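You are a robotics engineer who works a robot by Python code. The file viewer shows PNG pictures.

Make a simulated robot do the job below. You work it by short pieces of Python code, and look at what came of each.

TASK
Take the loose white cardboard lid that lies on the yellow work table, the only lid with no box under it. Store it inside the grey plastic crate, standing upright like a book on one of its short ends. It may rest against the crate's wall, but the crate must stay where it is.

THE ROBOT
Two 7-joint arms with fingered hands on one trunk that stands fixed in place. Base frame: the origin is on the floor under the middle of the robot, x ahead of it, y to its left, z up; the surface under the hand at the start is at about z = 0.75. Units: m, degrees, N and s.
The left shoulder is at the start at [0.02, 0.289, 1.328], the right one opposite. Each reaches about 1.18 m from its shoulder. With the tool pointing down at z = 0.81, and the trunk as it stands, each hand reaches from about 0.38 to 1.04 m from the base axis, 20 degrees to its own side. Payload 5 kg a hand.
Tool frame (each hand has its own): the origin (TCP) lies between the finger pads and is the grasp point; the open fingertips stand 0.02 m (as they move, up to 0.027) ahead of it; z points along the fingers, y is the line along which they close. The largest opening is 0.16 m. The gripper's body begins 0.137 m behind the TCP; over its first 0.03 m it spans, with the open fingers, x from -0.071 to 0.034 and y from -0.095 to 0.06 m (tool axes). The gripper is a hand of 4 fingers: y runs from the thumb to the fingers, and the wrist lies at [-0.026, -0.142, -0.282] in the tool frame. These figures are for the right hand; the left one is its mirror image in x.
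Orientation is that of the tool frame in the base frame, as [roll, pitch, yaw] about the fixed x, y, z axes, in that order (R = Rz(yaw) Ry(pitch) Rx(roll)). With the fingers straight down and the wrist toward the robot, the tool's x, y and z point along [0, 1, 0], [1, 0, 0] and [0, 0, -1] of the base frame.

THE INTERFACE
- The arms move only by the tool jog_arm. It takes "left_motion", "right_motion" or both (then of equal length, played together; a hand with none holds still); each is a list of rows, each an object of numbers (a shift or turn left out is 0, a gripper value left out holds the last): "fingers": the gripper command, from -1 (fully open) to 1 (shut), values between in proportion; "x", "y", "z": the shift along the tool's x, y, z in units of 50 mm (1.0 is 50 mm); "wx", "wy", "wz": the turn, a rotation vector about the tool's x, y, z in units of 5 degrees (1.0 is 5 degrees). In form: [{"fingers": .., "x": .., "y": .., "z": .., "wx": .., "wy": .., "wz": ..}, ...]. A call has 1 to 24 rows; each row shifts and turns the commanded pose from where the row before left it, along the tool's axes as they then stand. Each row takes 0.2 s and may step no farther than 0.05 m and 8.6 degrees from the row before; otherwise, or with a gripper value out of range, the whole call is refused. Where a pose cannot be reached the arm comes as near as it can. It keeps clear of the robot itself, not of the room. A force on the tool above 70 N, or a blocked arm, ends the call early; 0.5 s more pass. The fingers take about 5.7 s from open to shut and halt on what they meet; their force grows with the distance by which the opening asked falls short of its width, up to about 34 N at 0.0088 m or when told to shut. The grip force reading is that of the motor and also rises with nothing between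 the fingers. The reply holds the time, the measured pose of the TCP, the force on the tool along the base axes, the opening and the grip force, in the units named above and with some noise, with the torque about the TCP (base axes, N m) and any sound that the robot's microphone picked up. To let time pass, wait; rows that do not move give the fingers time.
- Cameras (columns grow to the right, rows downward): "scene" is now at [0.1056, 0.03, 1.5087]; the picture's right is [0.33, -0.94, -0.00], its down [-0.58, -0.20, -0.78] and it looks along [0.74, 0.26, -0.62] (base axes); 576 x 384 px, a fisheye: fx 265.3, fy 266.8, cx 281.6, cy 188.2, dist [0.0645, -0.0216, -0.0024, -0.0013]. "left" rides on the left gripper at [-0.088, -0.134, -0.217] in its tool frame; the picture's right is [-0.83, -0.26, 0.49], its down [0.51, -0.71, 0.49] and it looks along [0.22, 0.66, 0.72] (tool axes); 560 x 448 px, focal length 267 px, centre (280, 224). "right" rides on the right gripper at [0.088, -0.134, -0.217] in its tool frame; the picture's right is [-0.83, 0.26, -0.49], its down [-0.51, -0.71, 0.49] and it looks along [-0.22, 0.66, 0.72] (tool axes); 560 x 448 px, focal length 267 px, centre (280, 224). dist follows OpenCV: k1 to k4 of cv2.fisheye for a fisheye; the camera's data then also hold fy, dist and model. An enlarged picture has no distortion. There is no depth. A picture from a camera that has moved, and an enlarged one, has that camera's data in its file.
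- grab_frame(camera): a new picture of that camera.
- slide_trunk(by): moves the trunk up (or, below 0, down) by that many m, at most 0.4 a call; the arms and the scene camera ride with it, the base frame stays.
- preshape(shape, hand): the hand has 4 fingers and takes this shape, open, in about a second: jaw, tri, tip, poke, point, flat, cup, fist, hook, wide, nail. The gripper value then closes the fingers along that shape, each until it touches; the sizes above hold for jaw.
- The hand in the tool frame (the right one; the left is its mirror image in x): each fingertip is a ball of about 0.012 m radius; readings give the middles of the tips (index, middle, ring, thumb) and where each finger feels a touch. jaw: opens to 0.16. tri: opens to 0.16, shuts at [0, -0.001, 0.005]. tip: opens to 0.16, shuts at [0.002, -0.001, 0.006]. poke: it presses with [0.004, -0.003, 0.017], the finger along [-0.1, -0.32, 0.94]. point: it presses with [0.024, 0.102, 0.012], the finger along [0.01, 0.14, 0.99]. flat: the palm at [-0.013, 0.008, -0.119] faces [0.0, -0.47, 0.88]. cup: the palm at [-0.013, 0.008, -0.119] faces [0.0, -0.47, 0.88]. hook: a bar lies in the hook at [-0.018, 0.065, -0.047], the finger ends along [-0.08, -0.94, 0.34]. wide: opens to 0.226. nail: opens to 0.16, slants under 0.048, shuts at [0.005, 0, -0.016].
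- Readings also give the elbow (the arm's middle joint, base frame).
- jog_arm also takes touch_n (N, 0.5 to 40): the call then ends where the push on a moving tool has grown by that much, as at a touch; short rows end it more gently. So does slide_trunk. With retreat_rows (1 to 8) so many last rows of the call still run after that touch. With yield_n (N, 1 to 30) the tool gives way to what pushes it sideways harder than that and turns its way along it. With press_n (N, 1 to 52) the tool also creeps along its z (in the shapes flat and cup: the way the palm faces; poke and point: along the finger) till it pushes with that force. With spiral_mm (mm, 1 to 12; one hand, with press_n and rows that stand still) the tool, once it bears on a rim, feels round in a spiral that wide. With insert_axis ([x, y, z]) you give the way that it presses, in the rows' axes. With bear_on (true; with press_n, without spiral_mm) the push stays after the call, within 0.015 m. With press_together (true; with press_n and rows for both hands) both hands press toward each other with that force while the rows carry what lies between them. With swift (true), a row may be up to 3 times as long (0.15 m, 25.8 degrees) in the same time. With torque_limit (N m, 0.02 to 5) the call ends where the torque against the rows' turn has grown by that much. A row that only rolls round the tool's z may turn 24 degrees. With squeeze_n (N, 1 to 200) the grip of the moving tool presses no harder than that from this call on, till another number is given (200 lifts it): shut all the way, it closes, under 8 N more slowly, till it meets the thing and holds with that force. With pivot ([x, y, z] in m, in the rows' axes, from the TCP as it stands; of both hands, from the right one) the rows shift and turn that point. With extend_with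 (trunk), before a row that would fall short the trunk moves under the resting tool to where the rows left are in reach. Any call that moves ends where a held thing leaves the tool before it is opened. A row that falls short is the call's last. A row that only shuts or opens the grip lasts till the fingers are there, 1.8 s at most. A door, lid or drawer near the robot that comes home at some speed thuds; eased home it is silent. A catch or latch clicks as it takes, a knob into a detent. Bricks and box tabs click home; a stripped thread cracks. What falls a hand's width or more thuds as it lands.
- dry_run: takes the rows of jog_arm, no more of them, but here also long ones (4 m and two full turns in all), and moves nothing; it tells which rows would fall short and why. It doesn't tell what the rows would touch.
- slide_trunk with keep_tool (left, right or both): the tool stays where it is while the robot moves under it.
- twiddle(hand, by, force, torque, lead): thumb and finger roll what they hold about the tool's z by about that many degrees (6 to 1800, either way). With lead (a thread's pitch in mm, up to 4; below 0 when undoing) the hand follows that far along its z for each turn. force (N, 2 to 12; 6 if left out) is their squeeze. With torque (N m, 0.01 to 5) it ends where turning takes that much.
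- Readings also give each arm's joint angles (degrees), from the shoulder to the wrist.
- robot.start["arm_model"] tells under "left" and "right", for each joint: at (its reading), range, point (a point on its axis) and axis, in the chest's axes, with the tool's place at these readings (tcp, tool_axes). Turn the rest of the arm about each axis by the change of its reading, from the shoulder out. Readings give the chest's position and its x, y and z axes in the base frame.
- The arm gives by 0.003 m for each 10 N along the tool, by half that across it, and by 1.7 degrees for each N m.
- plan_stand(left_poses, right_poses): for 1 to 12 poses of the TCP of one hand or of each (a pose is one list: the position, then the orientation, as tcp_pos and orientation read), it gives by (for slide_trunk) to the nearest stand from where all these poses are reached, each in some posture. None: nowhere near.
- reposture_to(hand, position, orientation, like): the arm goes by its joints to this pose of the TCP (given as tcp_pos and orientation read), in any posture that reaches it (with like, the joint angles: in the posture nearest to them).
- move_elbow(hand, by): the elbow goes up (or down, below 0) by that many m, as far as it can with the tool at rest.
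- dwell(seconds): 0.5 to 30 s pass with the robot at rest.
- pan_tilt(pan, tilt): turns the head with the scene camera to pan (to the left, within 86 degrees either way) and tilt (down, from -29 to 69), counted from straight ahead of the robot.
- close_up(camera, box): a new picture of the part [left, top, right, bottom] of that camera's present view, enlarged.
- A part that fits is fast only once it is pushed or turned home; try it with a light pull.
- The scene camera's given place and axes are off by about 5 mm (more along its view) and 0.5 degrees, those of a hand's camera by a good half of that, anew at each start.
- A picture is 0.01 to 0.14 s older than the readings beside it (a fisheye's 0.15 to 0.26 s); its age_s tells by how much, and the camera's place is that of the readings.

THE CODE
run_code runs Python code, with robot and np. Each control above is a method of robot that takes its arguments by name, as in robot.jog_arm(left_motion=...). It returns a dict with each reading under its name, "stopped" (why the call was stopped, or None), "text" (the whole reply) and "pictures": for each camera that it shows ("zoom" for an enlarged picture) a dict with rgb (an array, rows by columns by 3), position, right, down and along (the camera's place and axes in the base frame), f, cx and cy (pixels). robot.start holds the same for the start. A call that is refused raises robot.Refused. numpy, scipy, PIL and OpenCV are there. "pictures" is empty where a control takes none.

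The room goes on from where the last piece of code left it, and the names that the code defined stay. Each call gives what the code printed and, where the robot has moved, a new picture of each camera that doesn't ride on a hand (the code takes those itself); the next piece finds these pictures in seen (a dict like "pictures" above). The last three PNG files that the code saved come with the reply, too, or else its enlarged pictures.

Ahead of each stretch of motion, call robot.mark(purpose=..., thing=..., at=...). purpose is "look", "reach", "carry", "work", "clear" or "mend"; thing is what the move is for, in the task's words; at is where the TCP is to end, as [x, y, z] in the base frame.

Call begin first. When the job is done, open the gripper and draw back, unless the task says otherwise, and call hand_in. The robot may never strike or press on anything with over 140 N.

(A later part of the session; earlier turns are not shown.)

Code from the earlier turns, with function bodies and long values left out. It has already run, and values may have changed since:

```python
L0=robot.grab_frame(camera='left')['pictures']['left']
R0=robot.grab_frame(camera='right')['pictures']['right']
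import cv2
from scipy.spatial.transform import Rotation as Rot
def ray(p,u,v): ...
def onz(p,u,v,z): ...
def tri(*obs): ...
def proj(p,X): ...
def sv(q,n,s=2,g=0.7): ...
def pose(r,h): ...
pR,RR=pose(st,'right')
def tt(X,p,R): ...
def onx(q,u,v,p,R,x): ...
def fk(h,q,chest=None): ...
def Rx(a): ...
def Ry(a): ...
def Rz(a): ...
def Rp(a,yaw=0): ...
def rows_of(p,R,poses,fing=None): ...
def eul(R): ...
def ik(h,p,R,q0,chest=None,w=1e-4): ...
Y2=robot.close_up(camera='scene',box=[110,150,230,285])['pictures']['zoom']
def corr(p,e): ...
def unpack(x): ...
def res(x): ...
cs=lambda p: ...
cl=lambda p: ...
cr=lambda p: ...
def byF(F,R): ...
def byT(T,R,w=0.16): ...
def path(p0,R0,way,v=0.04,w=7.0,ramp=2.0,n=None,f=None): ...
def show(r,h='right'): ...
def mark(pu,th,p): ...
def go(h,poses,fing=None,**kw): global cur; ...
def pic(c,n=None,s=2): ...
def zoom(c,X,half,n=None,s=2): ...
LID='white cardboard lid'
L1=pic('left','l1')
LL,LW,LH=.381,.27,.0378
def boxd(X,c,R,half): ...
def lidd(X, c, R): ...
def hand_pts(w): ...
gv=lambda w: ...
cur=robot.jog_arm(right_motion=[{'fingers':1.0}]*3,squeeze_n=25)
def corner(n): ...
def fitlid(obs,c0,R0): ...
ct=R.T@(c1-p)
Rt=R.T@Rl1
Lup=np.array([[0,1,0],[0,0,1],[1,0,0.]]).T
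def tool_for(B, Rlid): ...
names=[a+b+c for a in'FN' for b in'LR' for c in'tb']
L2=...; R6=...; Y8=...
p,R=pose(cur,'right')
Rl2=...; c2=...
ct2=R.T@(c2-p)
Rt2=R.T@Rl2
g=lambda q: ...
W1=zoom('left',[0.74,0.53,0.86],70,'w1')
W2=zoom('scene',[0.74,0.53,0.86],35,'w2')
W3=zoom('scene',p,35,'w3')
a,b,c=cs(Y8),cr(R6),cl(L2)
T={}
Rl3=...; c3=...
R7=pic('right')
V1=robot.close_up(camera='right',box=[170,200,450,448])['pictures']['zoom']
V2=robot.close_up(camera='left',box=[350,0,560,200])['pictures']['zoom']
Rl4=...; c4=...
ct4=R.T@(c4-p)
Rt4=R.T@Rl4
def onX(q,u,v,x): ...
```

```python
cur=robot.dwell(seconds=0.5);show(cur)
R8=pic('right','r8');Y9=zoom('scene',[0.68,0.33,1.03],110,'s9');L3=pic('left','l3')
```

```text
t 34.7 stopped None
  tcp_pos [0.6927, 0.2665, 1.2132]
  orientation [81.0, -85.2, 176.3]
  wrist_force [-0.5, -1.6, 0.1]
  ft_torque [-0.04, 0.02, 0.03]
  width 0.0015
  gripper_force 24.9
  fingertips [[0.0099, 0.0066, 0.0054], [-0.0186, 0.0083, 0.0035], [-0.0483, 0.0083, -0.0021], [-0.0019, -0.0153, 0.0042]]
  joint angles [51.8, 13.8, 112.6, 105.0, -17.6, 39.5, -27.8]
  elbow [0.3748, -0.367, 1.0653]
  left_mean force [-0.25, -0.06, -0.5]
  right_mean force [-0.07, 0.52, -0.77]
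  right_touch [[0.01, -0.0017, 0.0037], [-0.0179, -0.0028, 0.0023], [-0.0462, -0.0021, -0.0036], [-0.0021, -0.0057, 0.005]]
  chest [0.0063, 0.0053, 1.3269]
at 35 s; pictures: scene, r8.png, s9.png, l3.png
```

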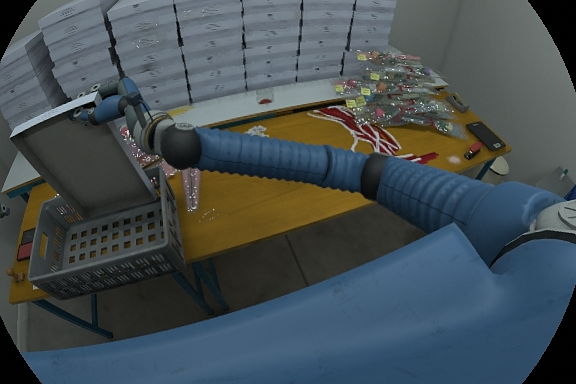

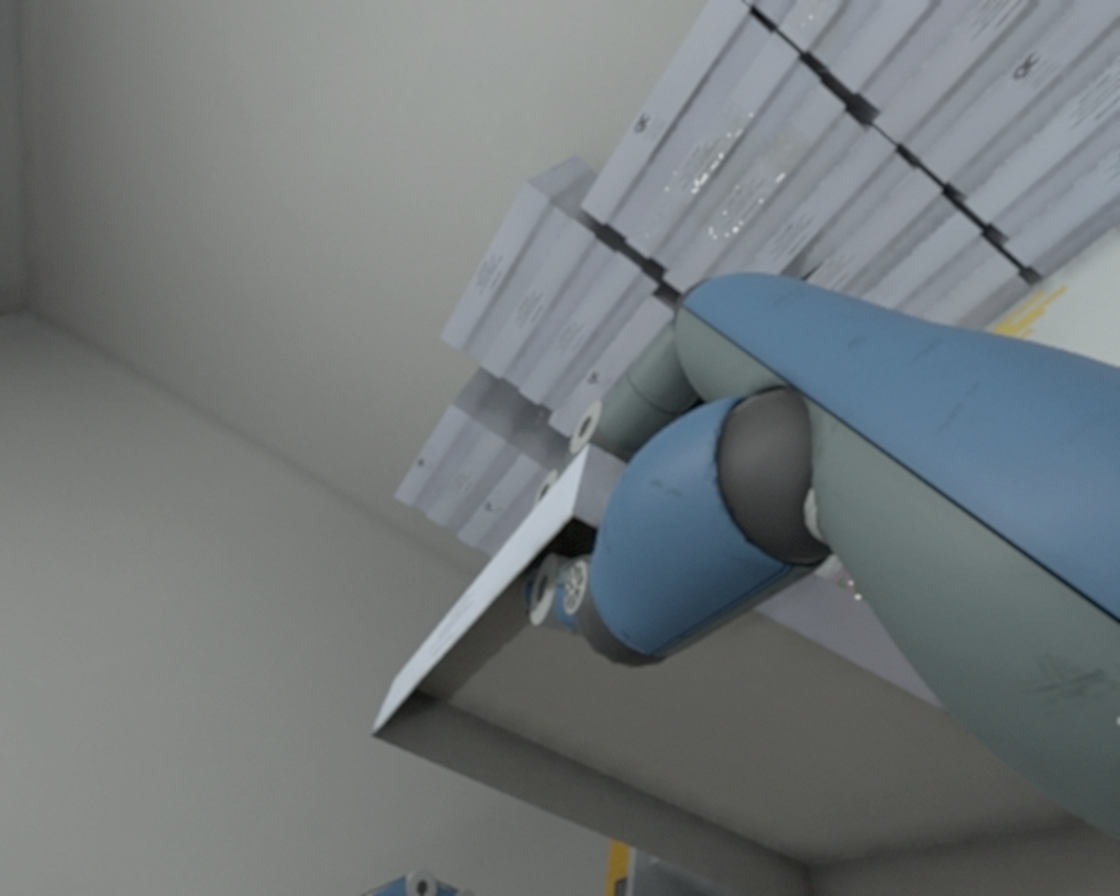

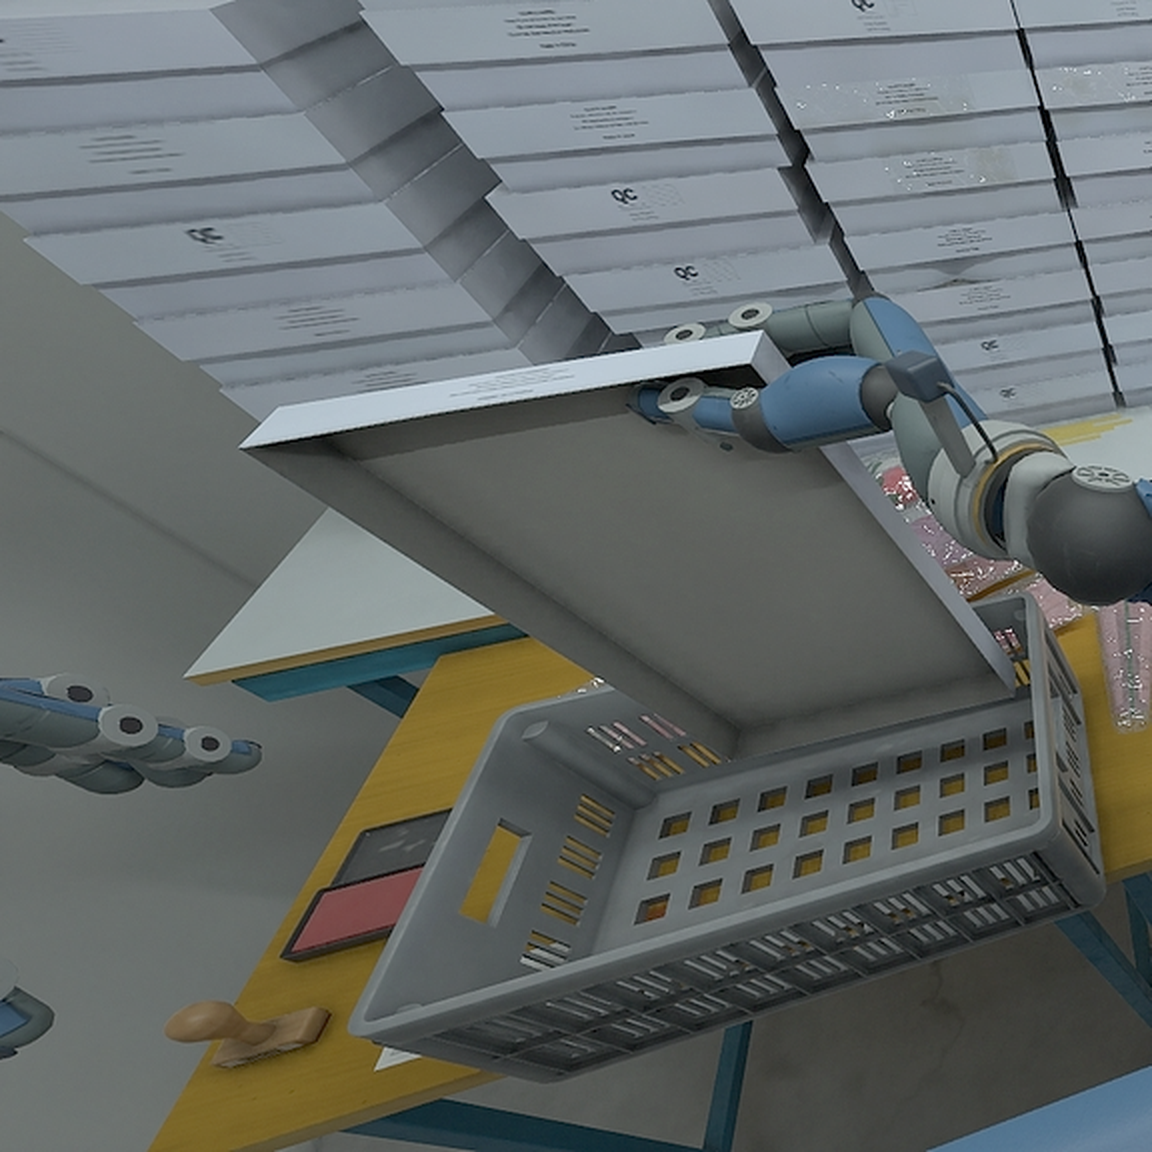

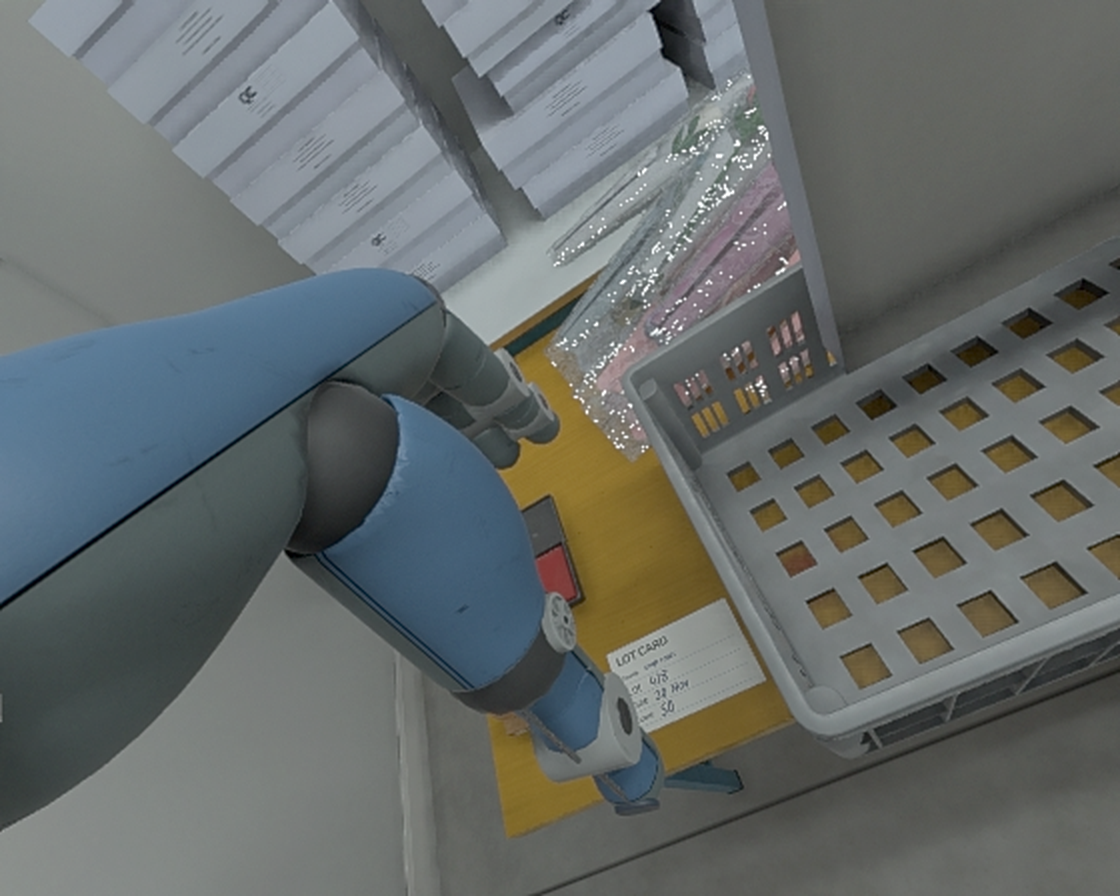

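```python
a,b,c=cs(Y9),cr(R8),cl(L3);p,R=pose(cur,'right')
c5,Rl5=fitlid([(a,240,447,'FLb'),(a,278,407,'FLt'),(a,762,330,'NLt'),(a,751,362,'NLb'),(a,1013,698,'NRb'),(a,734,761,'FRb'),(b,589,445,'NLt'),(b,573,516,'NLb'),(b,372,735,'FLb'),(b,396,678,'FLt'),(c,845,372,'FRb')],c4,Rl4)
print(c5,np.degrees(Rot.from_matrix(Rl5@Lup.T).as_rotvec()))
ct=R.T@(c5-p);Rt=R.T@Rl5
if np.linalg.norm(c5-c4)<0.006:
    pr=path(p,R,[tool_for([0.725,0.35,0.780],Ry(5)@Lup)],v=.013,w=1.5,ramp=3)
    print(len(pr),pr[-1][0]);mark('carry',LID,pr[-1][0]);go('right',pr)
    R9=pic('right','r9');Y10=zoom('scene',[0.72,0.34,0.97],100,'s10');L4=pic('left','l4')
```

```text
res [ 5.7  3.3  4.8  4.3  3.7  4.9  3.2  4.7  0.4 -1.2 -1.   0.8 -4.8 -0.  -5.6 -4.2 -3.7 -2.3 -3.3  0.5 -6.   4.2]
[0.7083 0.3236 1.046 ] [-2.5443 -3.5679 -4.0291]
at 35 s; pictures: none, as the robot has not moved
```

```python
obs=[(a,240,447,'FLb'),(a,278,407,'FLt'),(a,762,330,'NLt'),(a,751,362,'NLb'),(a,1013,698,'NRb'),(a,734,761,'FRb')]
for o in (obs,obs+[(c,845,372,'FRb')]):
    c6,Rl6=fitlid(o,c4,Rl4);print(c6,np.degrees(Rot.from_matrix(Rl6@Lup.T).as_rotvec()),Rl6.T@(p-c6))
print(tri((a,734/2,761/2),(c,845/2,372/2)))
for n in names:print(n,c6+Rl6@corner(n))
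print(b['position']-(p+R@[.088,-.134,-.217]),R.T@R8['along'],R.T@R8['right'],RR.T@R0['along'],RR.T@R0['right'])
```

```text
res [-0.1 -0.7  0.3  0.4  0.5  0.4 -0.8  0.3  1.3 -1.1 -0.9  0.5]
[0.7042 0.3209 1.0513] [-2.8947 -3.2419 -4.5704] [-0.0629  0.1592  0.0023]
res [-0.2 -0.8  0.2  0.1  0.5  0.5 -0.8  0.5  1.5 -1.3 -0.6 -0.1  0.   0.6]
[0.7041 0.3205 1.0517] [-2.9027 -3.3961 -4.6923] [-0.0625  0.1588  0.0029]
(array([0.6891, 0.4474, 0.8525]), [0.0003, 0.0003])
FLt [0.7044 0.465  1.2351]
FLb [0.6668 0.468  1.2328]
FRt [0.7262 0.4448 0.8553]
FRb [0.6886 0.4478 0.853 ]
NLt [0.682  0.1962 1.2481]
NLb [0.6444 0.1993 1.2458]
NRt [0.7037 0.176  0.8683]
NRb [0.6661 0.1791 0.866 ]
[ 0.0019 -0.0011 -0.0041] [-0.2175  0.6566  0.7222] [-0.8358  0.2569 -0.4852] [-0.2194  0.6561  0.7222] [-0.8332  0.2591 -0.4884]
at 35 s; pictures: none, as the robot has not moved
```

```python
ct=R.T@(c6-p);Rt=R.T@Rl6
pr=path(p,R,[tool_for([0.725,0.35,0.779],Ry(5)@Lup)],v=.013,w=1.5,ramp=3)
print(len(pr),pr[-1][0]);mark('carry',LID,pr[-1][0]);go('right',pr)
R9=pic('right','r9');Y10=zoom('scene',[0.72,0.34,0.97],100,'s10');L4=pic('left','l4')
```

```text
12 [0.7583 0.2875 1.1267]
t 37.6 stopped None
  tcp_pos [0.7604, 0.2879, 1.128]
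  orientation [-58.4, -84.7, -39.8]
  wrist_force [0.1, 0.5, -0.5]
  ft_torque [-0.05, 0.02, 0.06]
  width 0.001
  gripper_force 24.9
  fingertips [[0.0099, 0.0066, 0.0054], [-0.0186, 0.0083, 0.0035], [-0.0483, 0.0083, -0.0021], [-0.0007, -0.0152, 0.0041]]
  joint angles [50.5, 10.0, 113.4, 86.9, -15.2, 22.4, -21.6]
  elbow [0.3752, -0.3363, 1.0519]
  right_touch [[0.0106, -0.0026, 0.0039], [-0.0185, -0.0014, 0.0032], [-0.0474, -0.002, -0.0036], [-0.0013, -0.0044, 0.006]]
  right joints allow a turn about the tool's z of [140.0, -30.0]
  chest [0.01, 0.0059, 1.328]
at 38 s; pictures: scene, r9.png, s10.png, l4.png
```

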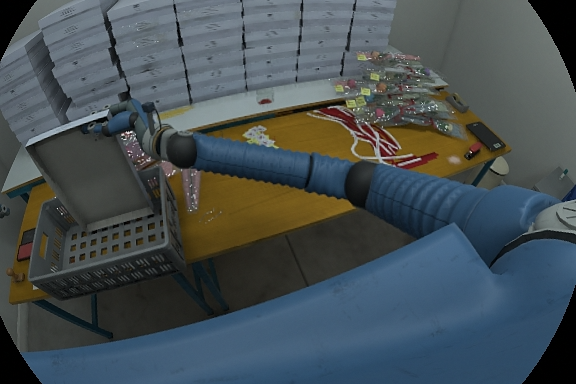

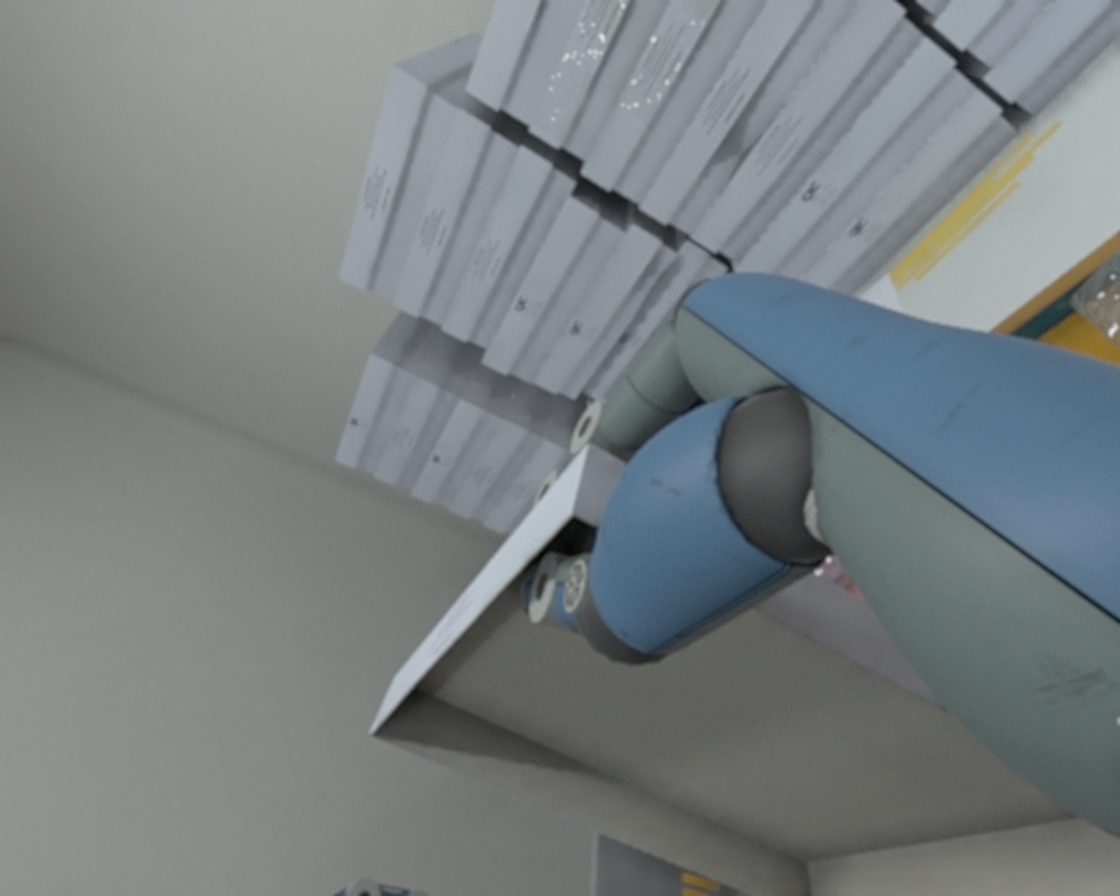

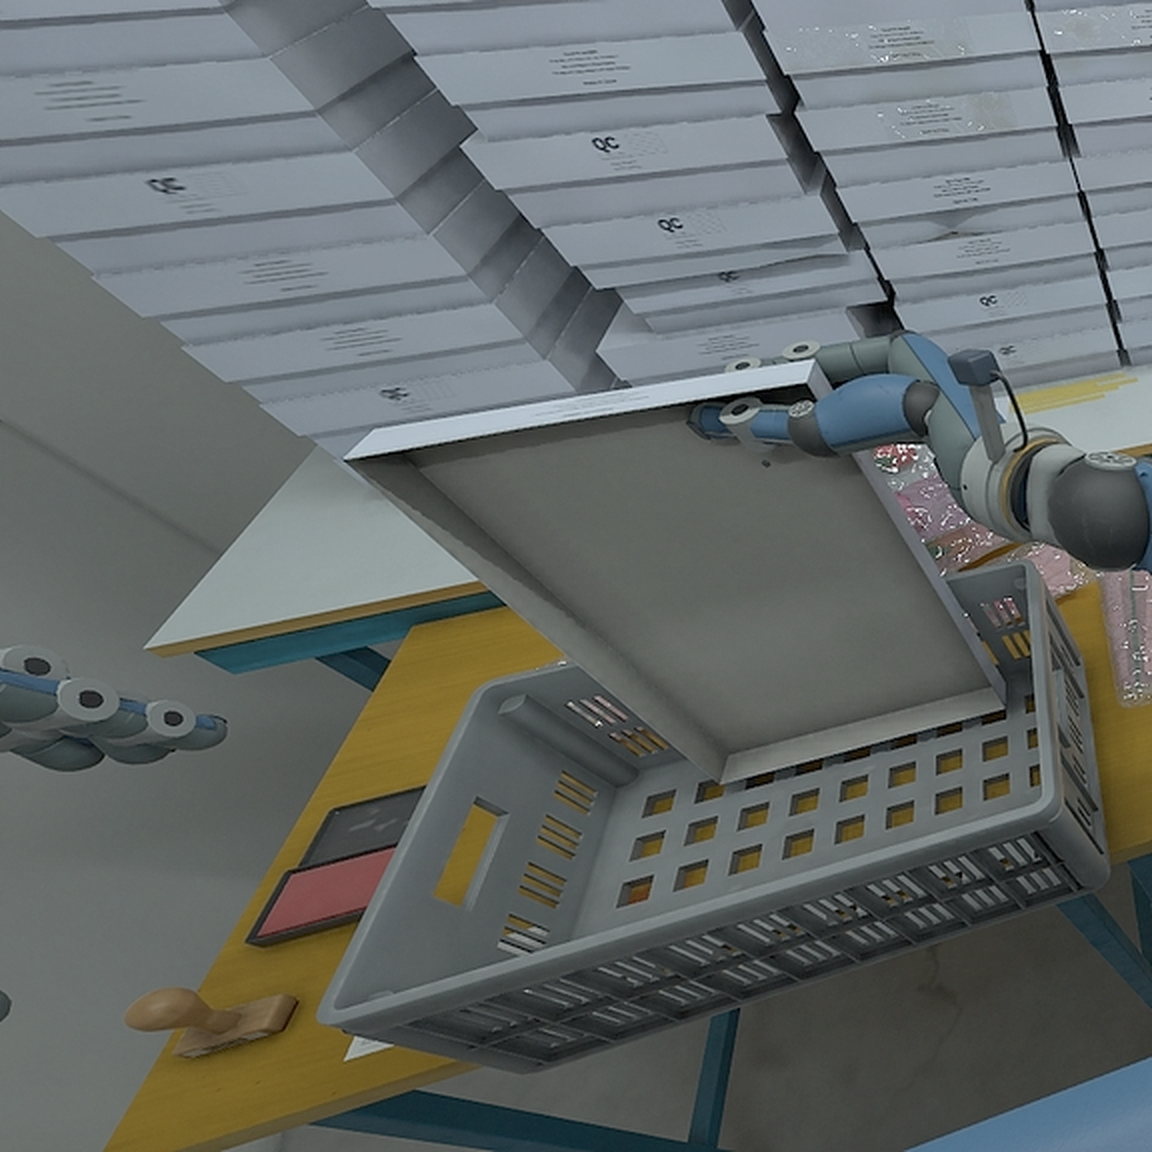

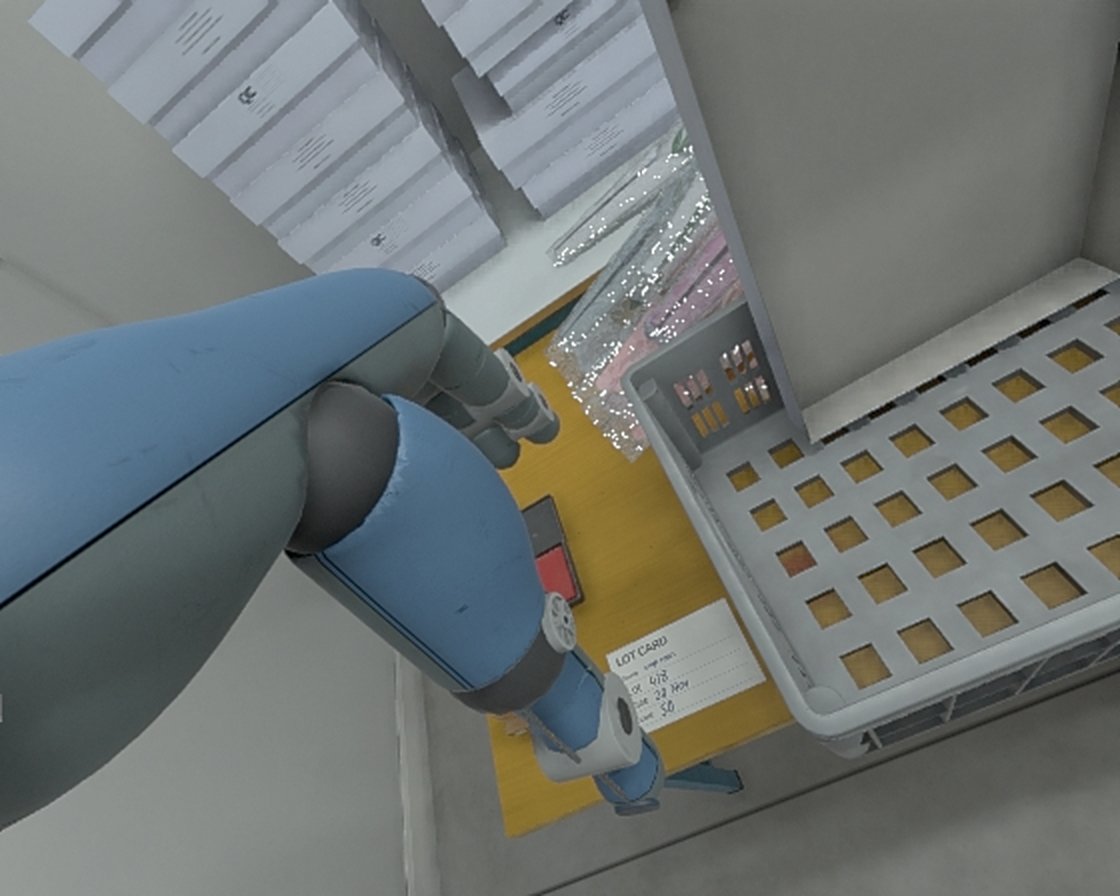

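```python
a,c=cs(Y10),cl(L4);p,R=pose(cur,'right')
c7,Rl7=fitlid([(a,343,460,'FLb'),(a,375,429,'FLt'),(a,815,359,'NLt'),(a,806,385,'NLb'),(a,1005,707,'NRb'),(a,719,785,'FRb'),(c,810,445,'FRb')],p+R@ct,R@Rt)
print(c7,np.degrees(Rot.from_matrix(Rl7@Lup.T).as_rotvec()),Rl7.T@(p-c7))
for n in names:print(n,c7+Rl7@corner(n))
print('inner corners',tri((a,727/2,754/2),(c,802/2,412/2)),tri((a,991/2,686/2),(c,1080/2,257/2)))
for sx in(-1,1):print('plate at rim height',c7+Rl7@[sx*LW/2,(0.92-c7[2])/Rl7[2,1],0])
print('far wall',onX(a,1000,572,.75),onX(a,550,676,.75), 'slots',tri((cs(Y2),521/2,242/2),(cl(L0),686/2,413/2)))
print(R.T@Rl7)
```

```text
res [ 0.5 -0.3 -0.6  1.4 -0.3  0.8  0.6 -1.7 -0.3  1.4 -0.2  1.2 -0.3 -1.8]
[0.7436 0.3537 0.9677] [0.5886 5.0421 0.7125] [-0.0642  0.1618  0.0018]
FLt [0.7587 0.4868 1.1589]
FLb [0.7211 0.4863 1.1622]
FRt [0.7252 0.4905 0.7794]
FRb [0.6875 0.49   0.7827]
NLt [0.7619 0.2169 1.156 ]
NLb [0.7243 0.2164 1.1593]
NRt [0.7284 0.2206 0.7765]
NRb [0.6908 0.2201 0.7798]
inner corners (array([0.7146, 0.4799, 0.7951]), [0.0013, 0.0013]) (array([0.7173, 0.2293, 0.7904]), [0.0012, 0.0012])
plate at rim height [0.741  0.2192 0.9185]
plate at rim height [0.7377 0.4891 0.9215]
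far wall [0.75   0.1713 0.9183] [0.75   0.5529 0.9185] slots (array([0.7519, 0.1735, 0.8788]), [0.0004, 0.0004])
[[-0.0492  0.9986 -0.0175]
 [-0.1529  0.0098  0.9882]
 [ 0.987   0.0513  0.1523]]
at 38 s; pictures: none, as the robot has not moved
```

```python
ct=R.T@(c7-p);Rt=R.T@Rl7
pr=path(p,R,[tool_for([0.7315,0.355,0.7625],Ry(6.3)@Lup)],v=.003,w=.5,ramp=1)
print(len(pr),pr[-1][0]);mark('carry',LID,pr[-1][0]);go('right',pr,touch_n=2.5)
Y11=zoom('scene',[0.72,0.34,0.97],80,'s11');L5=pic('left','l5');W4=zoom('left',[0.74,0.50,0.85],60,'w4')
```

```text
8 [0.772  0.2908 1.1125]
t 39.7 stopped None
  tcp_pos [0.772, 0.2923, 1.1134]
  orientation [-69.7, -84.0, -29.4]
  wrist_force [-1.0, -0.3, -0.5]
  ft_torque [-0.03, 0.05, 0.03]
  width 0.0011
  gripper_force 25.3
  fingertips [[0.0099, 0.0066, 0.0054], [-0.0186, 0.0083, 0.0035], [-0.0484, 0.009, -0.0007], [0.0003, -0.016, 0.0038]]
  joint angles [50.6, 9.0, 113.1, 84.5, -15.2, 22.3, -21.1]
  elbow [0.3745, -0.3265, 1.0553]
  right_touch [[0.0103, -0.0021, 0.004], [-0.0181, -0.0021, 0.0026], [-0.0479, -0.0021, -0.0028], [-0.0015, -0.0039, 0.0049]]
  right joints allow a turn about the tool's z of [140.0, -30.0]
  chest [0.0101, 0.0059, 1.328]
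at 40 s; pictures: scene, s11.png, l5.png, w4.png
```

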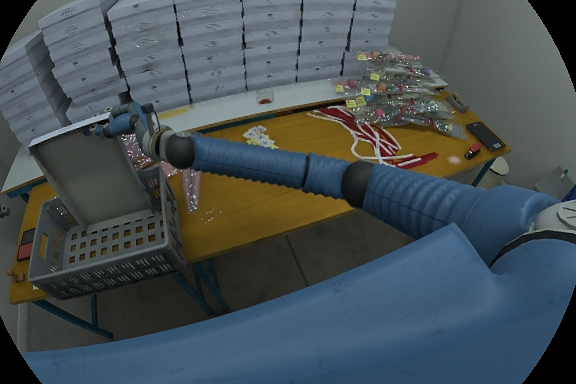

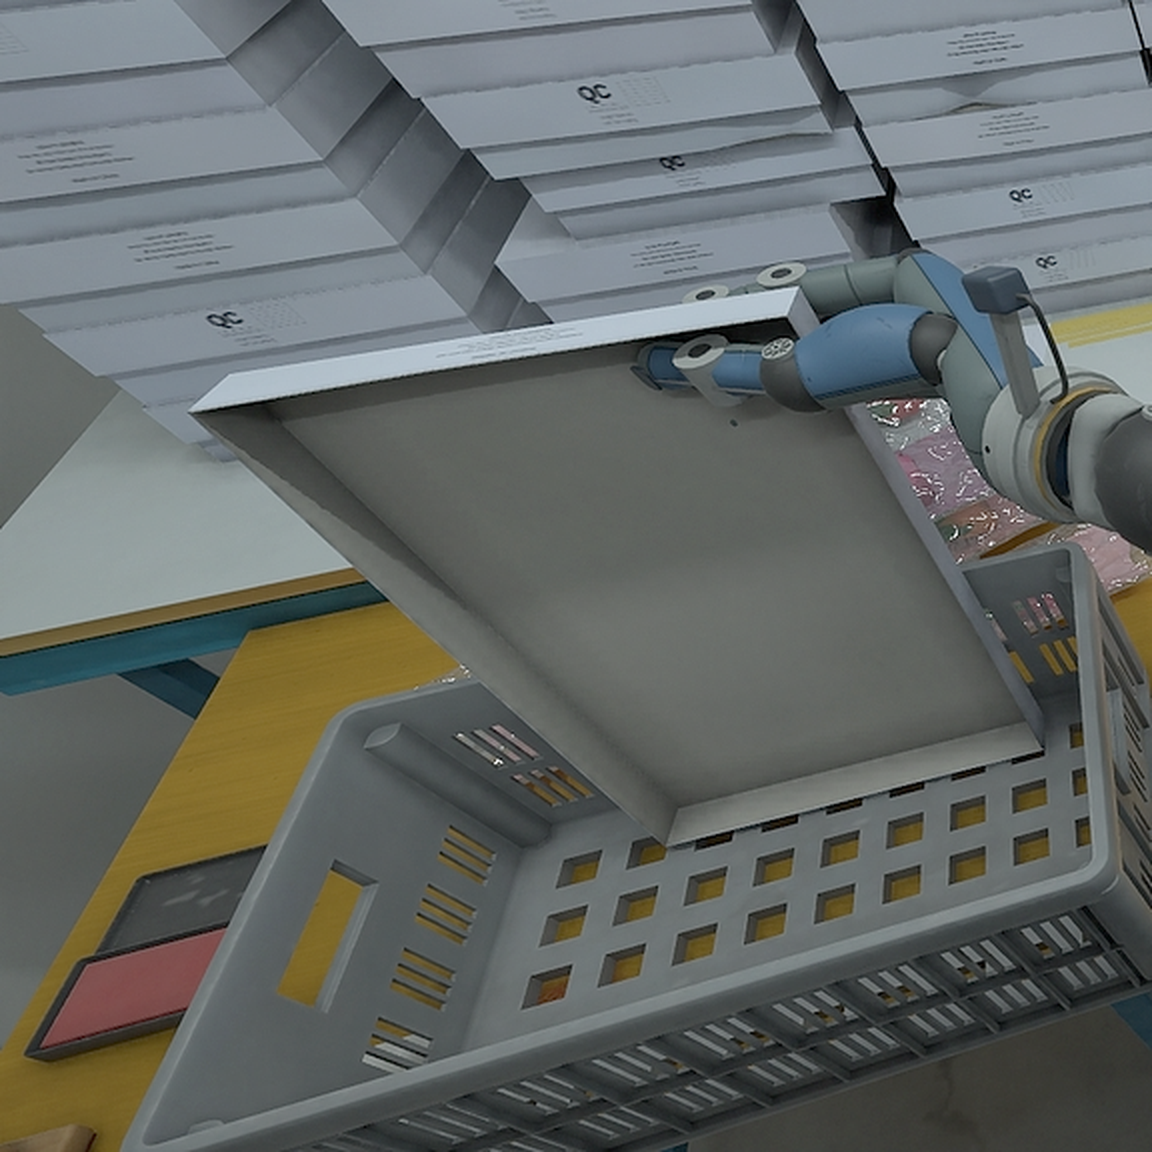

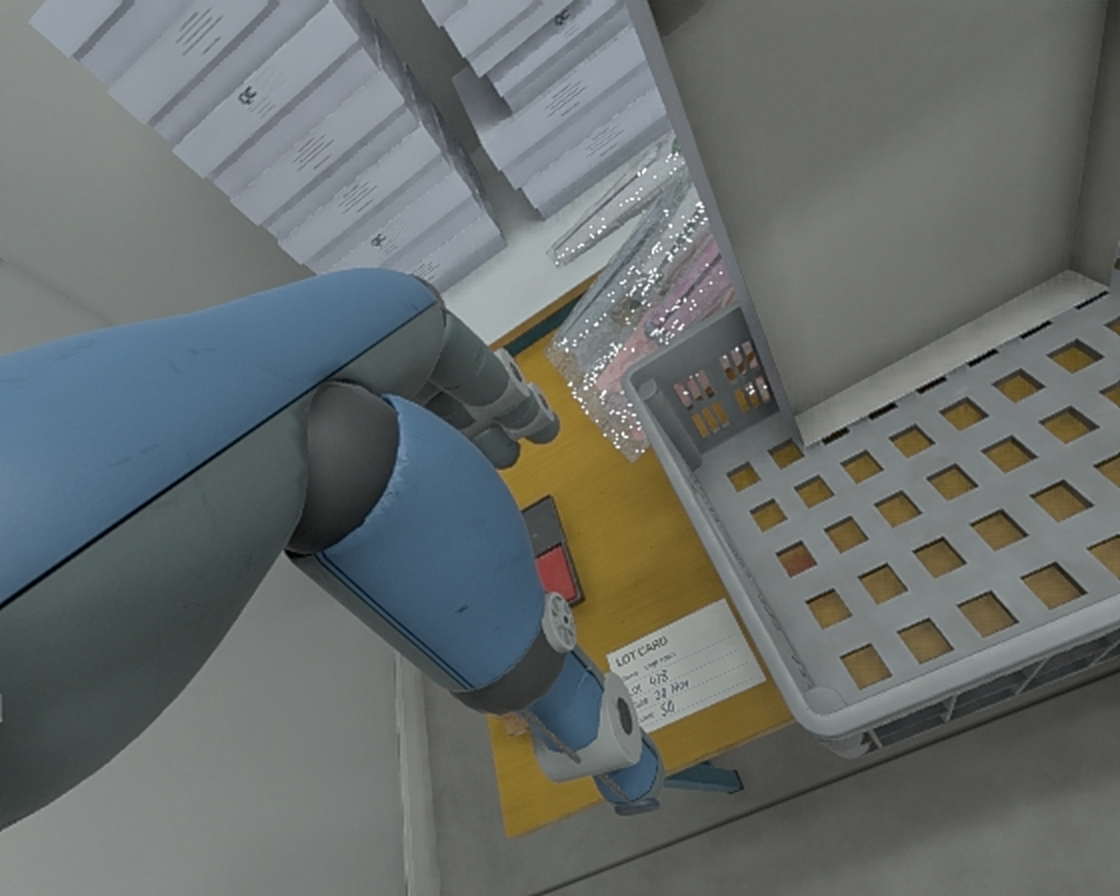

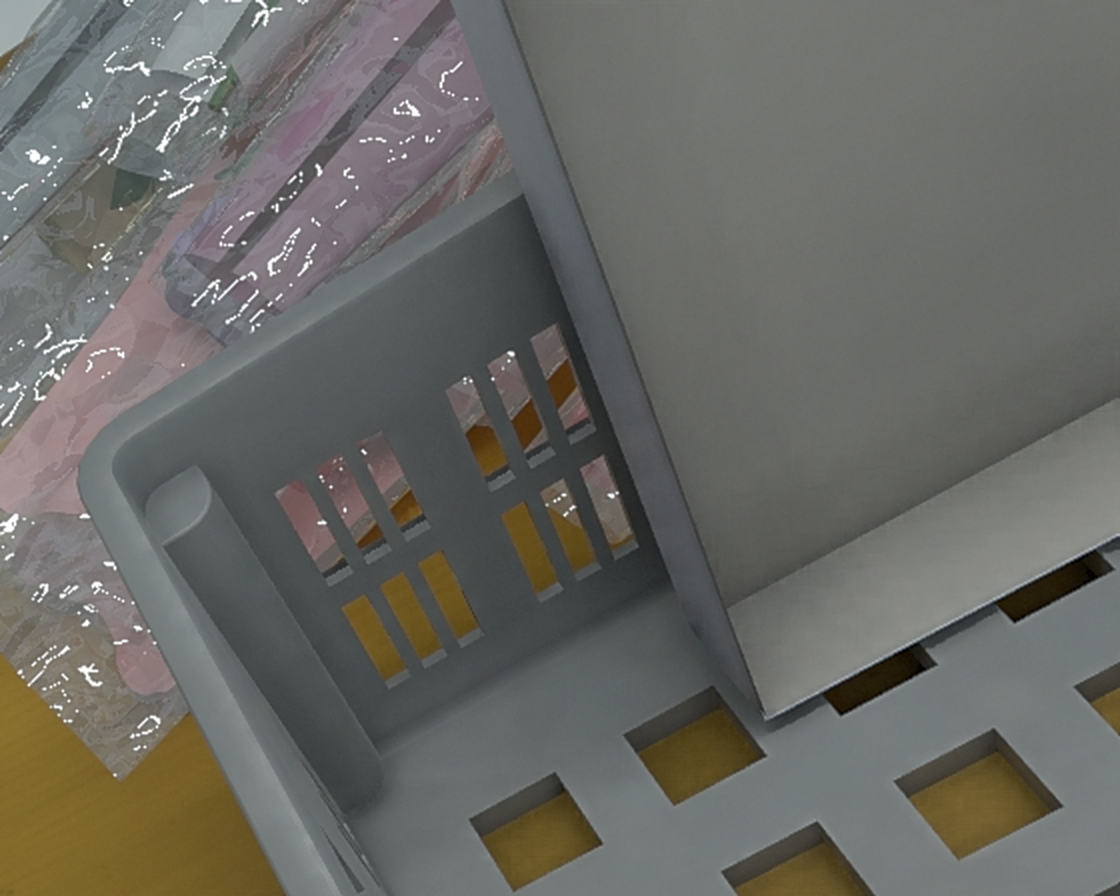

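```python
a,c=cs(Y11),cl(W4);p,R=pose(cur,'right')
c8,Rl8=fitlid([(a,188,411,'FLb'),(a,228,374,'FLt'),(a,800,286,'NLt'),(a,788,316,'NLb'),(a,1043,752,'NRb'),(a,666,848,'FRb'),(c,766,720,'FRb'),(c,690,625,'FRt'),(cl(L5),1110,292,'NRb')],p+R@ct,R@Rt)
print(c8,np.degrees(Rot.from_matrix(Rl8@Lup.T).as_rotvec()),Rl8.T@(p-c8))
for n in names:print(n,c8+Rl8@corner(n))
for sx in(-1,1):print('plate at rim height',c8+Rl8@[sx*LW/2,(0.92-c8[2])/Rl8[2,1],0])
print('FRb',tri((a,666/2,848/2),(c,766/2,720/2)),'floor hole',tri((a,602/2,852/2),(c,556/2,772/2)),'slot',tri((a,451/2,736/2),(c,274/2,492/2)))
# release path
ex,ey,ez=Rl8.T
rel=[];wf=[]
for k in range(1,21):
    dn=0.022*np.clip((k-2)/5,0,1);bk=0.014*np.clip((k-9)/10,0,1)
    rel.append((p-dn*ey-bk*ez,R));wf.append(min(.105,.0056*k))
p2=rel[-1][0]
out=path(p2,R,[(p2-0.12*ex,R),(np.array([0.68,0.04,1.11]),Rz(-15)@R)],v=.028,ramp=3)
for (pp,RRr),w in zip(rel+out,wf+[.105]*len(out)):
    tips=[([0,-(w/2+.014),.005],.014),([0.003,-min(.085,w/2+.036),-.025],.018),([.011,w/2+.011,.006],.012)]
    print(pp,round(w,3),[round(lidd(pp+RRr@t,c8,Rl8)-r,3) for t,r in tips])
print(robot.dry_run(right_motion=rows_of(p,R,[rel[-1]]+out))['text'])
```

```text
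res [ 0.2 -0.3  1.   0.3 -0.1  1.6 -0.2  0.8 -0.4  0.9 -1.4  0.9 -1.   0.4 -0.7  0.9  0.5 -3.6]
[0.7498 0.356  0.9555] [ 0.8733  6.4709 -0.6795] [-0.0611  0.1604  0.0049]
FLt [0.773  0.4879 1.1468]
FLb [0.7354 0.4884 1.151 ]
FRt [0.7301 0.494  0.7682]
FRb [0.6925 0.4944 0.7725]
NLt [0.7695 0.218  1.1428]
NLb [0.732  0.2184 1.1471]
NRt [0.7266 0.224  0.7643]
NRb [0.6891 0.2245 0.7686]
plate at rim height [0.7441 0.2216 0.918 ]
plate at rim height [0.7475 0.4915 0.922 ]
FRb (array([0.6935, 0.4931, 0.7717]), [0.0006, 0.0006]) floor hole (array([0.7123, 0.5425, 0.7657]), [0.0002, 0.0002]) slot (array([0.7487, 0.568 , 0.8817]), [0.0012, 0.0012])
[0.772  0.2923 1.1134] 0.006 [np.float64(-0.005), np.float64(0.01), np.float64(0.007)]
[0.772  0.2923 1.1134] 0.011 [np.float64(-0.002), np.float64(0.01), np.float64(0.01)]
[0.7715 0.2924 1.109 ] 0.017 [np.float64(0.001), np.float64(0.015), np.float64(0.013)]
[0.771  0.2924 1.1047] 0.022 [np.float64(0.003), np.float64(0.019), np.float64(0.016)]
[0.7705 0.2925 1.1003] 0.028 [np.float64(0.006), np.float64(0.024), np.float64(0.018)]
[0.77   0.2926 1.0959] 0.034 [np.float64(0.009), np.float64(0.029), np.float64(0.021)]
[0.7695 0.2926 1.0915] 0.039 [np.float64(0.012), np.float64(0.034), np.float64(0.024)]
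[0.7695 0.2926 1.0915] 0.045 [np.float64(0.014), np.float64(0.035), np.float64(0.027)]
[0.7695 0.2926 1.0915] 0.05 [np.float64(0.017), np.float64(0.036), np.float64(0.029)]
[0.7681 0.2927 1.0917] 0.056 [np.float64(0.021), np.float64(0.038), np.float64(0.031)]
[0.7667 0.2927 1.0919] 0.062 [np.float64(0.025), np.float64(0.04), np.float64(0.032)]
[0.7653 0.2927 1.092 ] 0.067 [np.float64(0.03), np.float64(0.043), np.float64(0.033)]
[0.764  0.2927 1.0922] 0.073 [np.float64(0.034), np.float64(0.045), np.float64(0.035)]
[0.7626 0.2927 1.0923] 0.078 [np.float64(0.038), np.float64(0.048), np.float64(0.036)]
[0.7612 0.2927 1.0925] 0.084 [np.float64(0.042), np.float64(0.051), np.float64(0.038)]
[0.7598 0.2928 1.0926] 0.09 [np.float64(0.043), np.float64(0.053), np.float64(0.039)]
[0.7584 0.2928 1.0928] 0.095 [np.float64(0.045), np.float64(0.056), np.float64(0.04)]
[0.757  0.2928 1.093 ] 0.101 [np.float64(0.047), np.float64(0.059), np.float64(0.042)]
[0.7556 0.2928 1.0931] 0.105 [np.float64(0.049), np.float64(0.06), np.float64(0.042)]
[0.7556 0.2928 1.0931] 0.105 [np.float64(0.049), np.float64(0.06), np.float64(0.042)]
[0.7556 0.2882 1.0929] 0.105 [np.float64(0.049), np.float64(0.06), np.float64(0.042)]
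[0.7556 0.2744 1.0925] 0.105 [np.float64(0.05), np.float64(0.054), np.float64(0.043)]
[0.7554 0.2513 1.0919] 0.105 [np.float64(0.044), np.float64(0.043), np.float64(0.043)]
[0.7551 0.2236 1.0915] 0.105 [np.float64(0.026), np.float64(0.041), np.float64(0.043)]
[0.7546 0.196  1.0914] 0.105 [np.float64(0.023), np.float64(0.051), np.float64(0.048)]
[0.7539 0.1683 1.0914] 0.105 [np.float64(0.036), np.float64(0.068), np.float64(0.064)]
[0.7486 0.1412 1.0926] 0.105 [np.float64(0.058), np.float64(0.09), np.float64(0.084)]
[0.7378 0.1159 1.0952] 0.105 [np.float64(0.083), np.float64(0.113), np.float64(0.106)]
[0.7236 0.0925 1.0987] 0.105 [np.float64(0.107), np.float64(0.137), np.float64(0.128)]
[0.7071 0.0706 1.1029] 0.105 [np.float64(0.131), np.float64(0.161), np.float64(0.152)]
[0.6923 0.0534 1.1068] 0.105 [np.float64(0.151), np.float64(0.181), np.float64(0.171)]
[0.6831 0.0433 1.1092] 0.105 [np.float64(0.163), np.float64(0.193), np.float64(0.183)]
[0.68 0.04 1.11] 0.105 [np.float64(0.167), np.float64(0.197), np.float64(0.187)]
every row is in reach
right fingertips at the last pose, as now bent (base frame): [[0.689, 0.04, 1.12], [0.687, 0.04, 1.091], [0.684, 0.037, 1.062], [0.668, 0.048, 1.112]]
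at 40 s; pictures: scene
```

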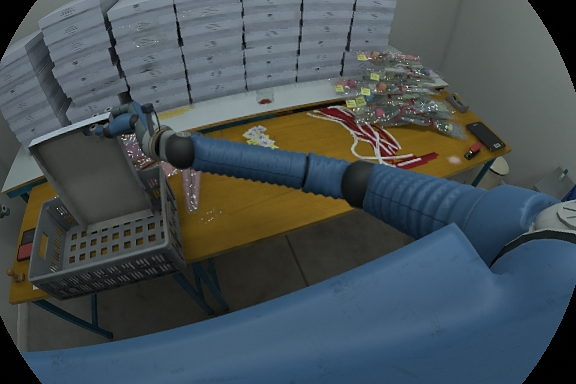

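```python
rel=[]
for k in range(1,19):
    dn=np.interp(k,[0,2,7,10],[0,.003,.019,.024]);bk=0.012*np.clip((k-8)/10,0,1)
    rel.append((p-dn*ey-bk*ez,R))
mark('clear',LID,rel[-1][0]);go('right',rel,float(gv(.105)))
R10=pic('right','r10');Y12=zoom('scene',[0.72,0.34,0.97],80,'s12');L6=pic('left','l6')
```

```text
t 43.5 stopped None
  tcp_pos [0.7575, 0.291, 1.0909]
  orientation [-69.8, -83.9, -29.4]
  wrist_force [0.4, 0.3, -0.4]
  ft_torque [0.02, 0.04, -0.05]
  width 0.1014
  gripper_force 0.0
  fingertips [[0.0109, 0.0641, 0.0062], [-0.0195, 0.0636, 0.0057], [-0.0474, 0.065, 0.001], [-0.0003, -0.0659, 0.0041]]
  joint angles [47.4, 8.8, 113.8, 85.3, -18.5, 22.2, -20.7]
  elbow [0.3579, -0.327, 1.0355]
  right joints allow a turn about the tool's z of [140.0, -30.0]
  chest [0.0098, 0.0059, 1.328]
at 44 s; pictures: scene, r10.png, s12.png, l6.png
```

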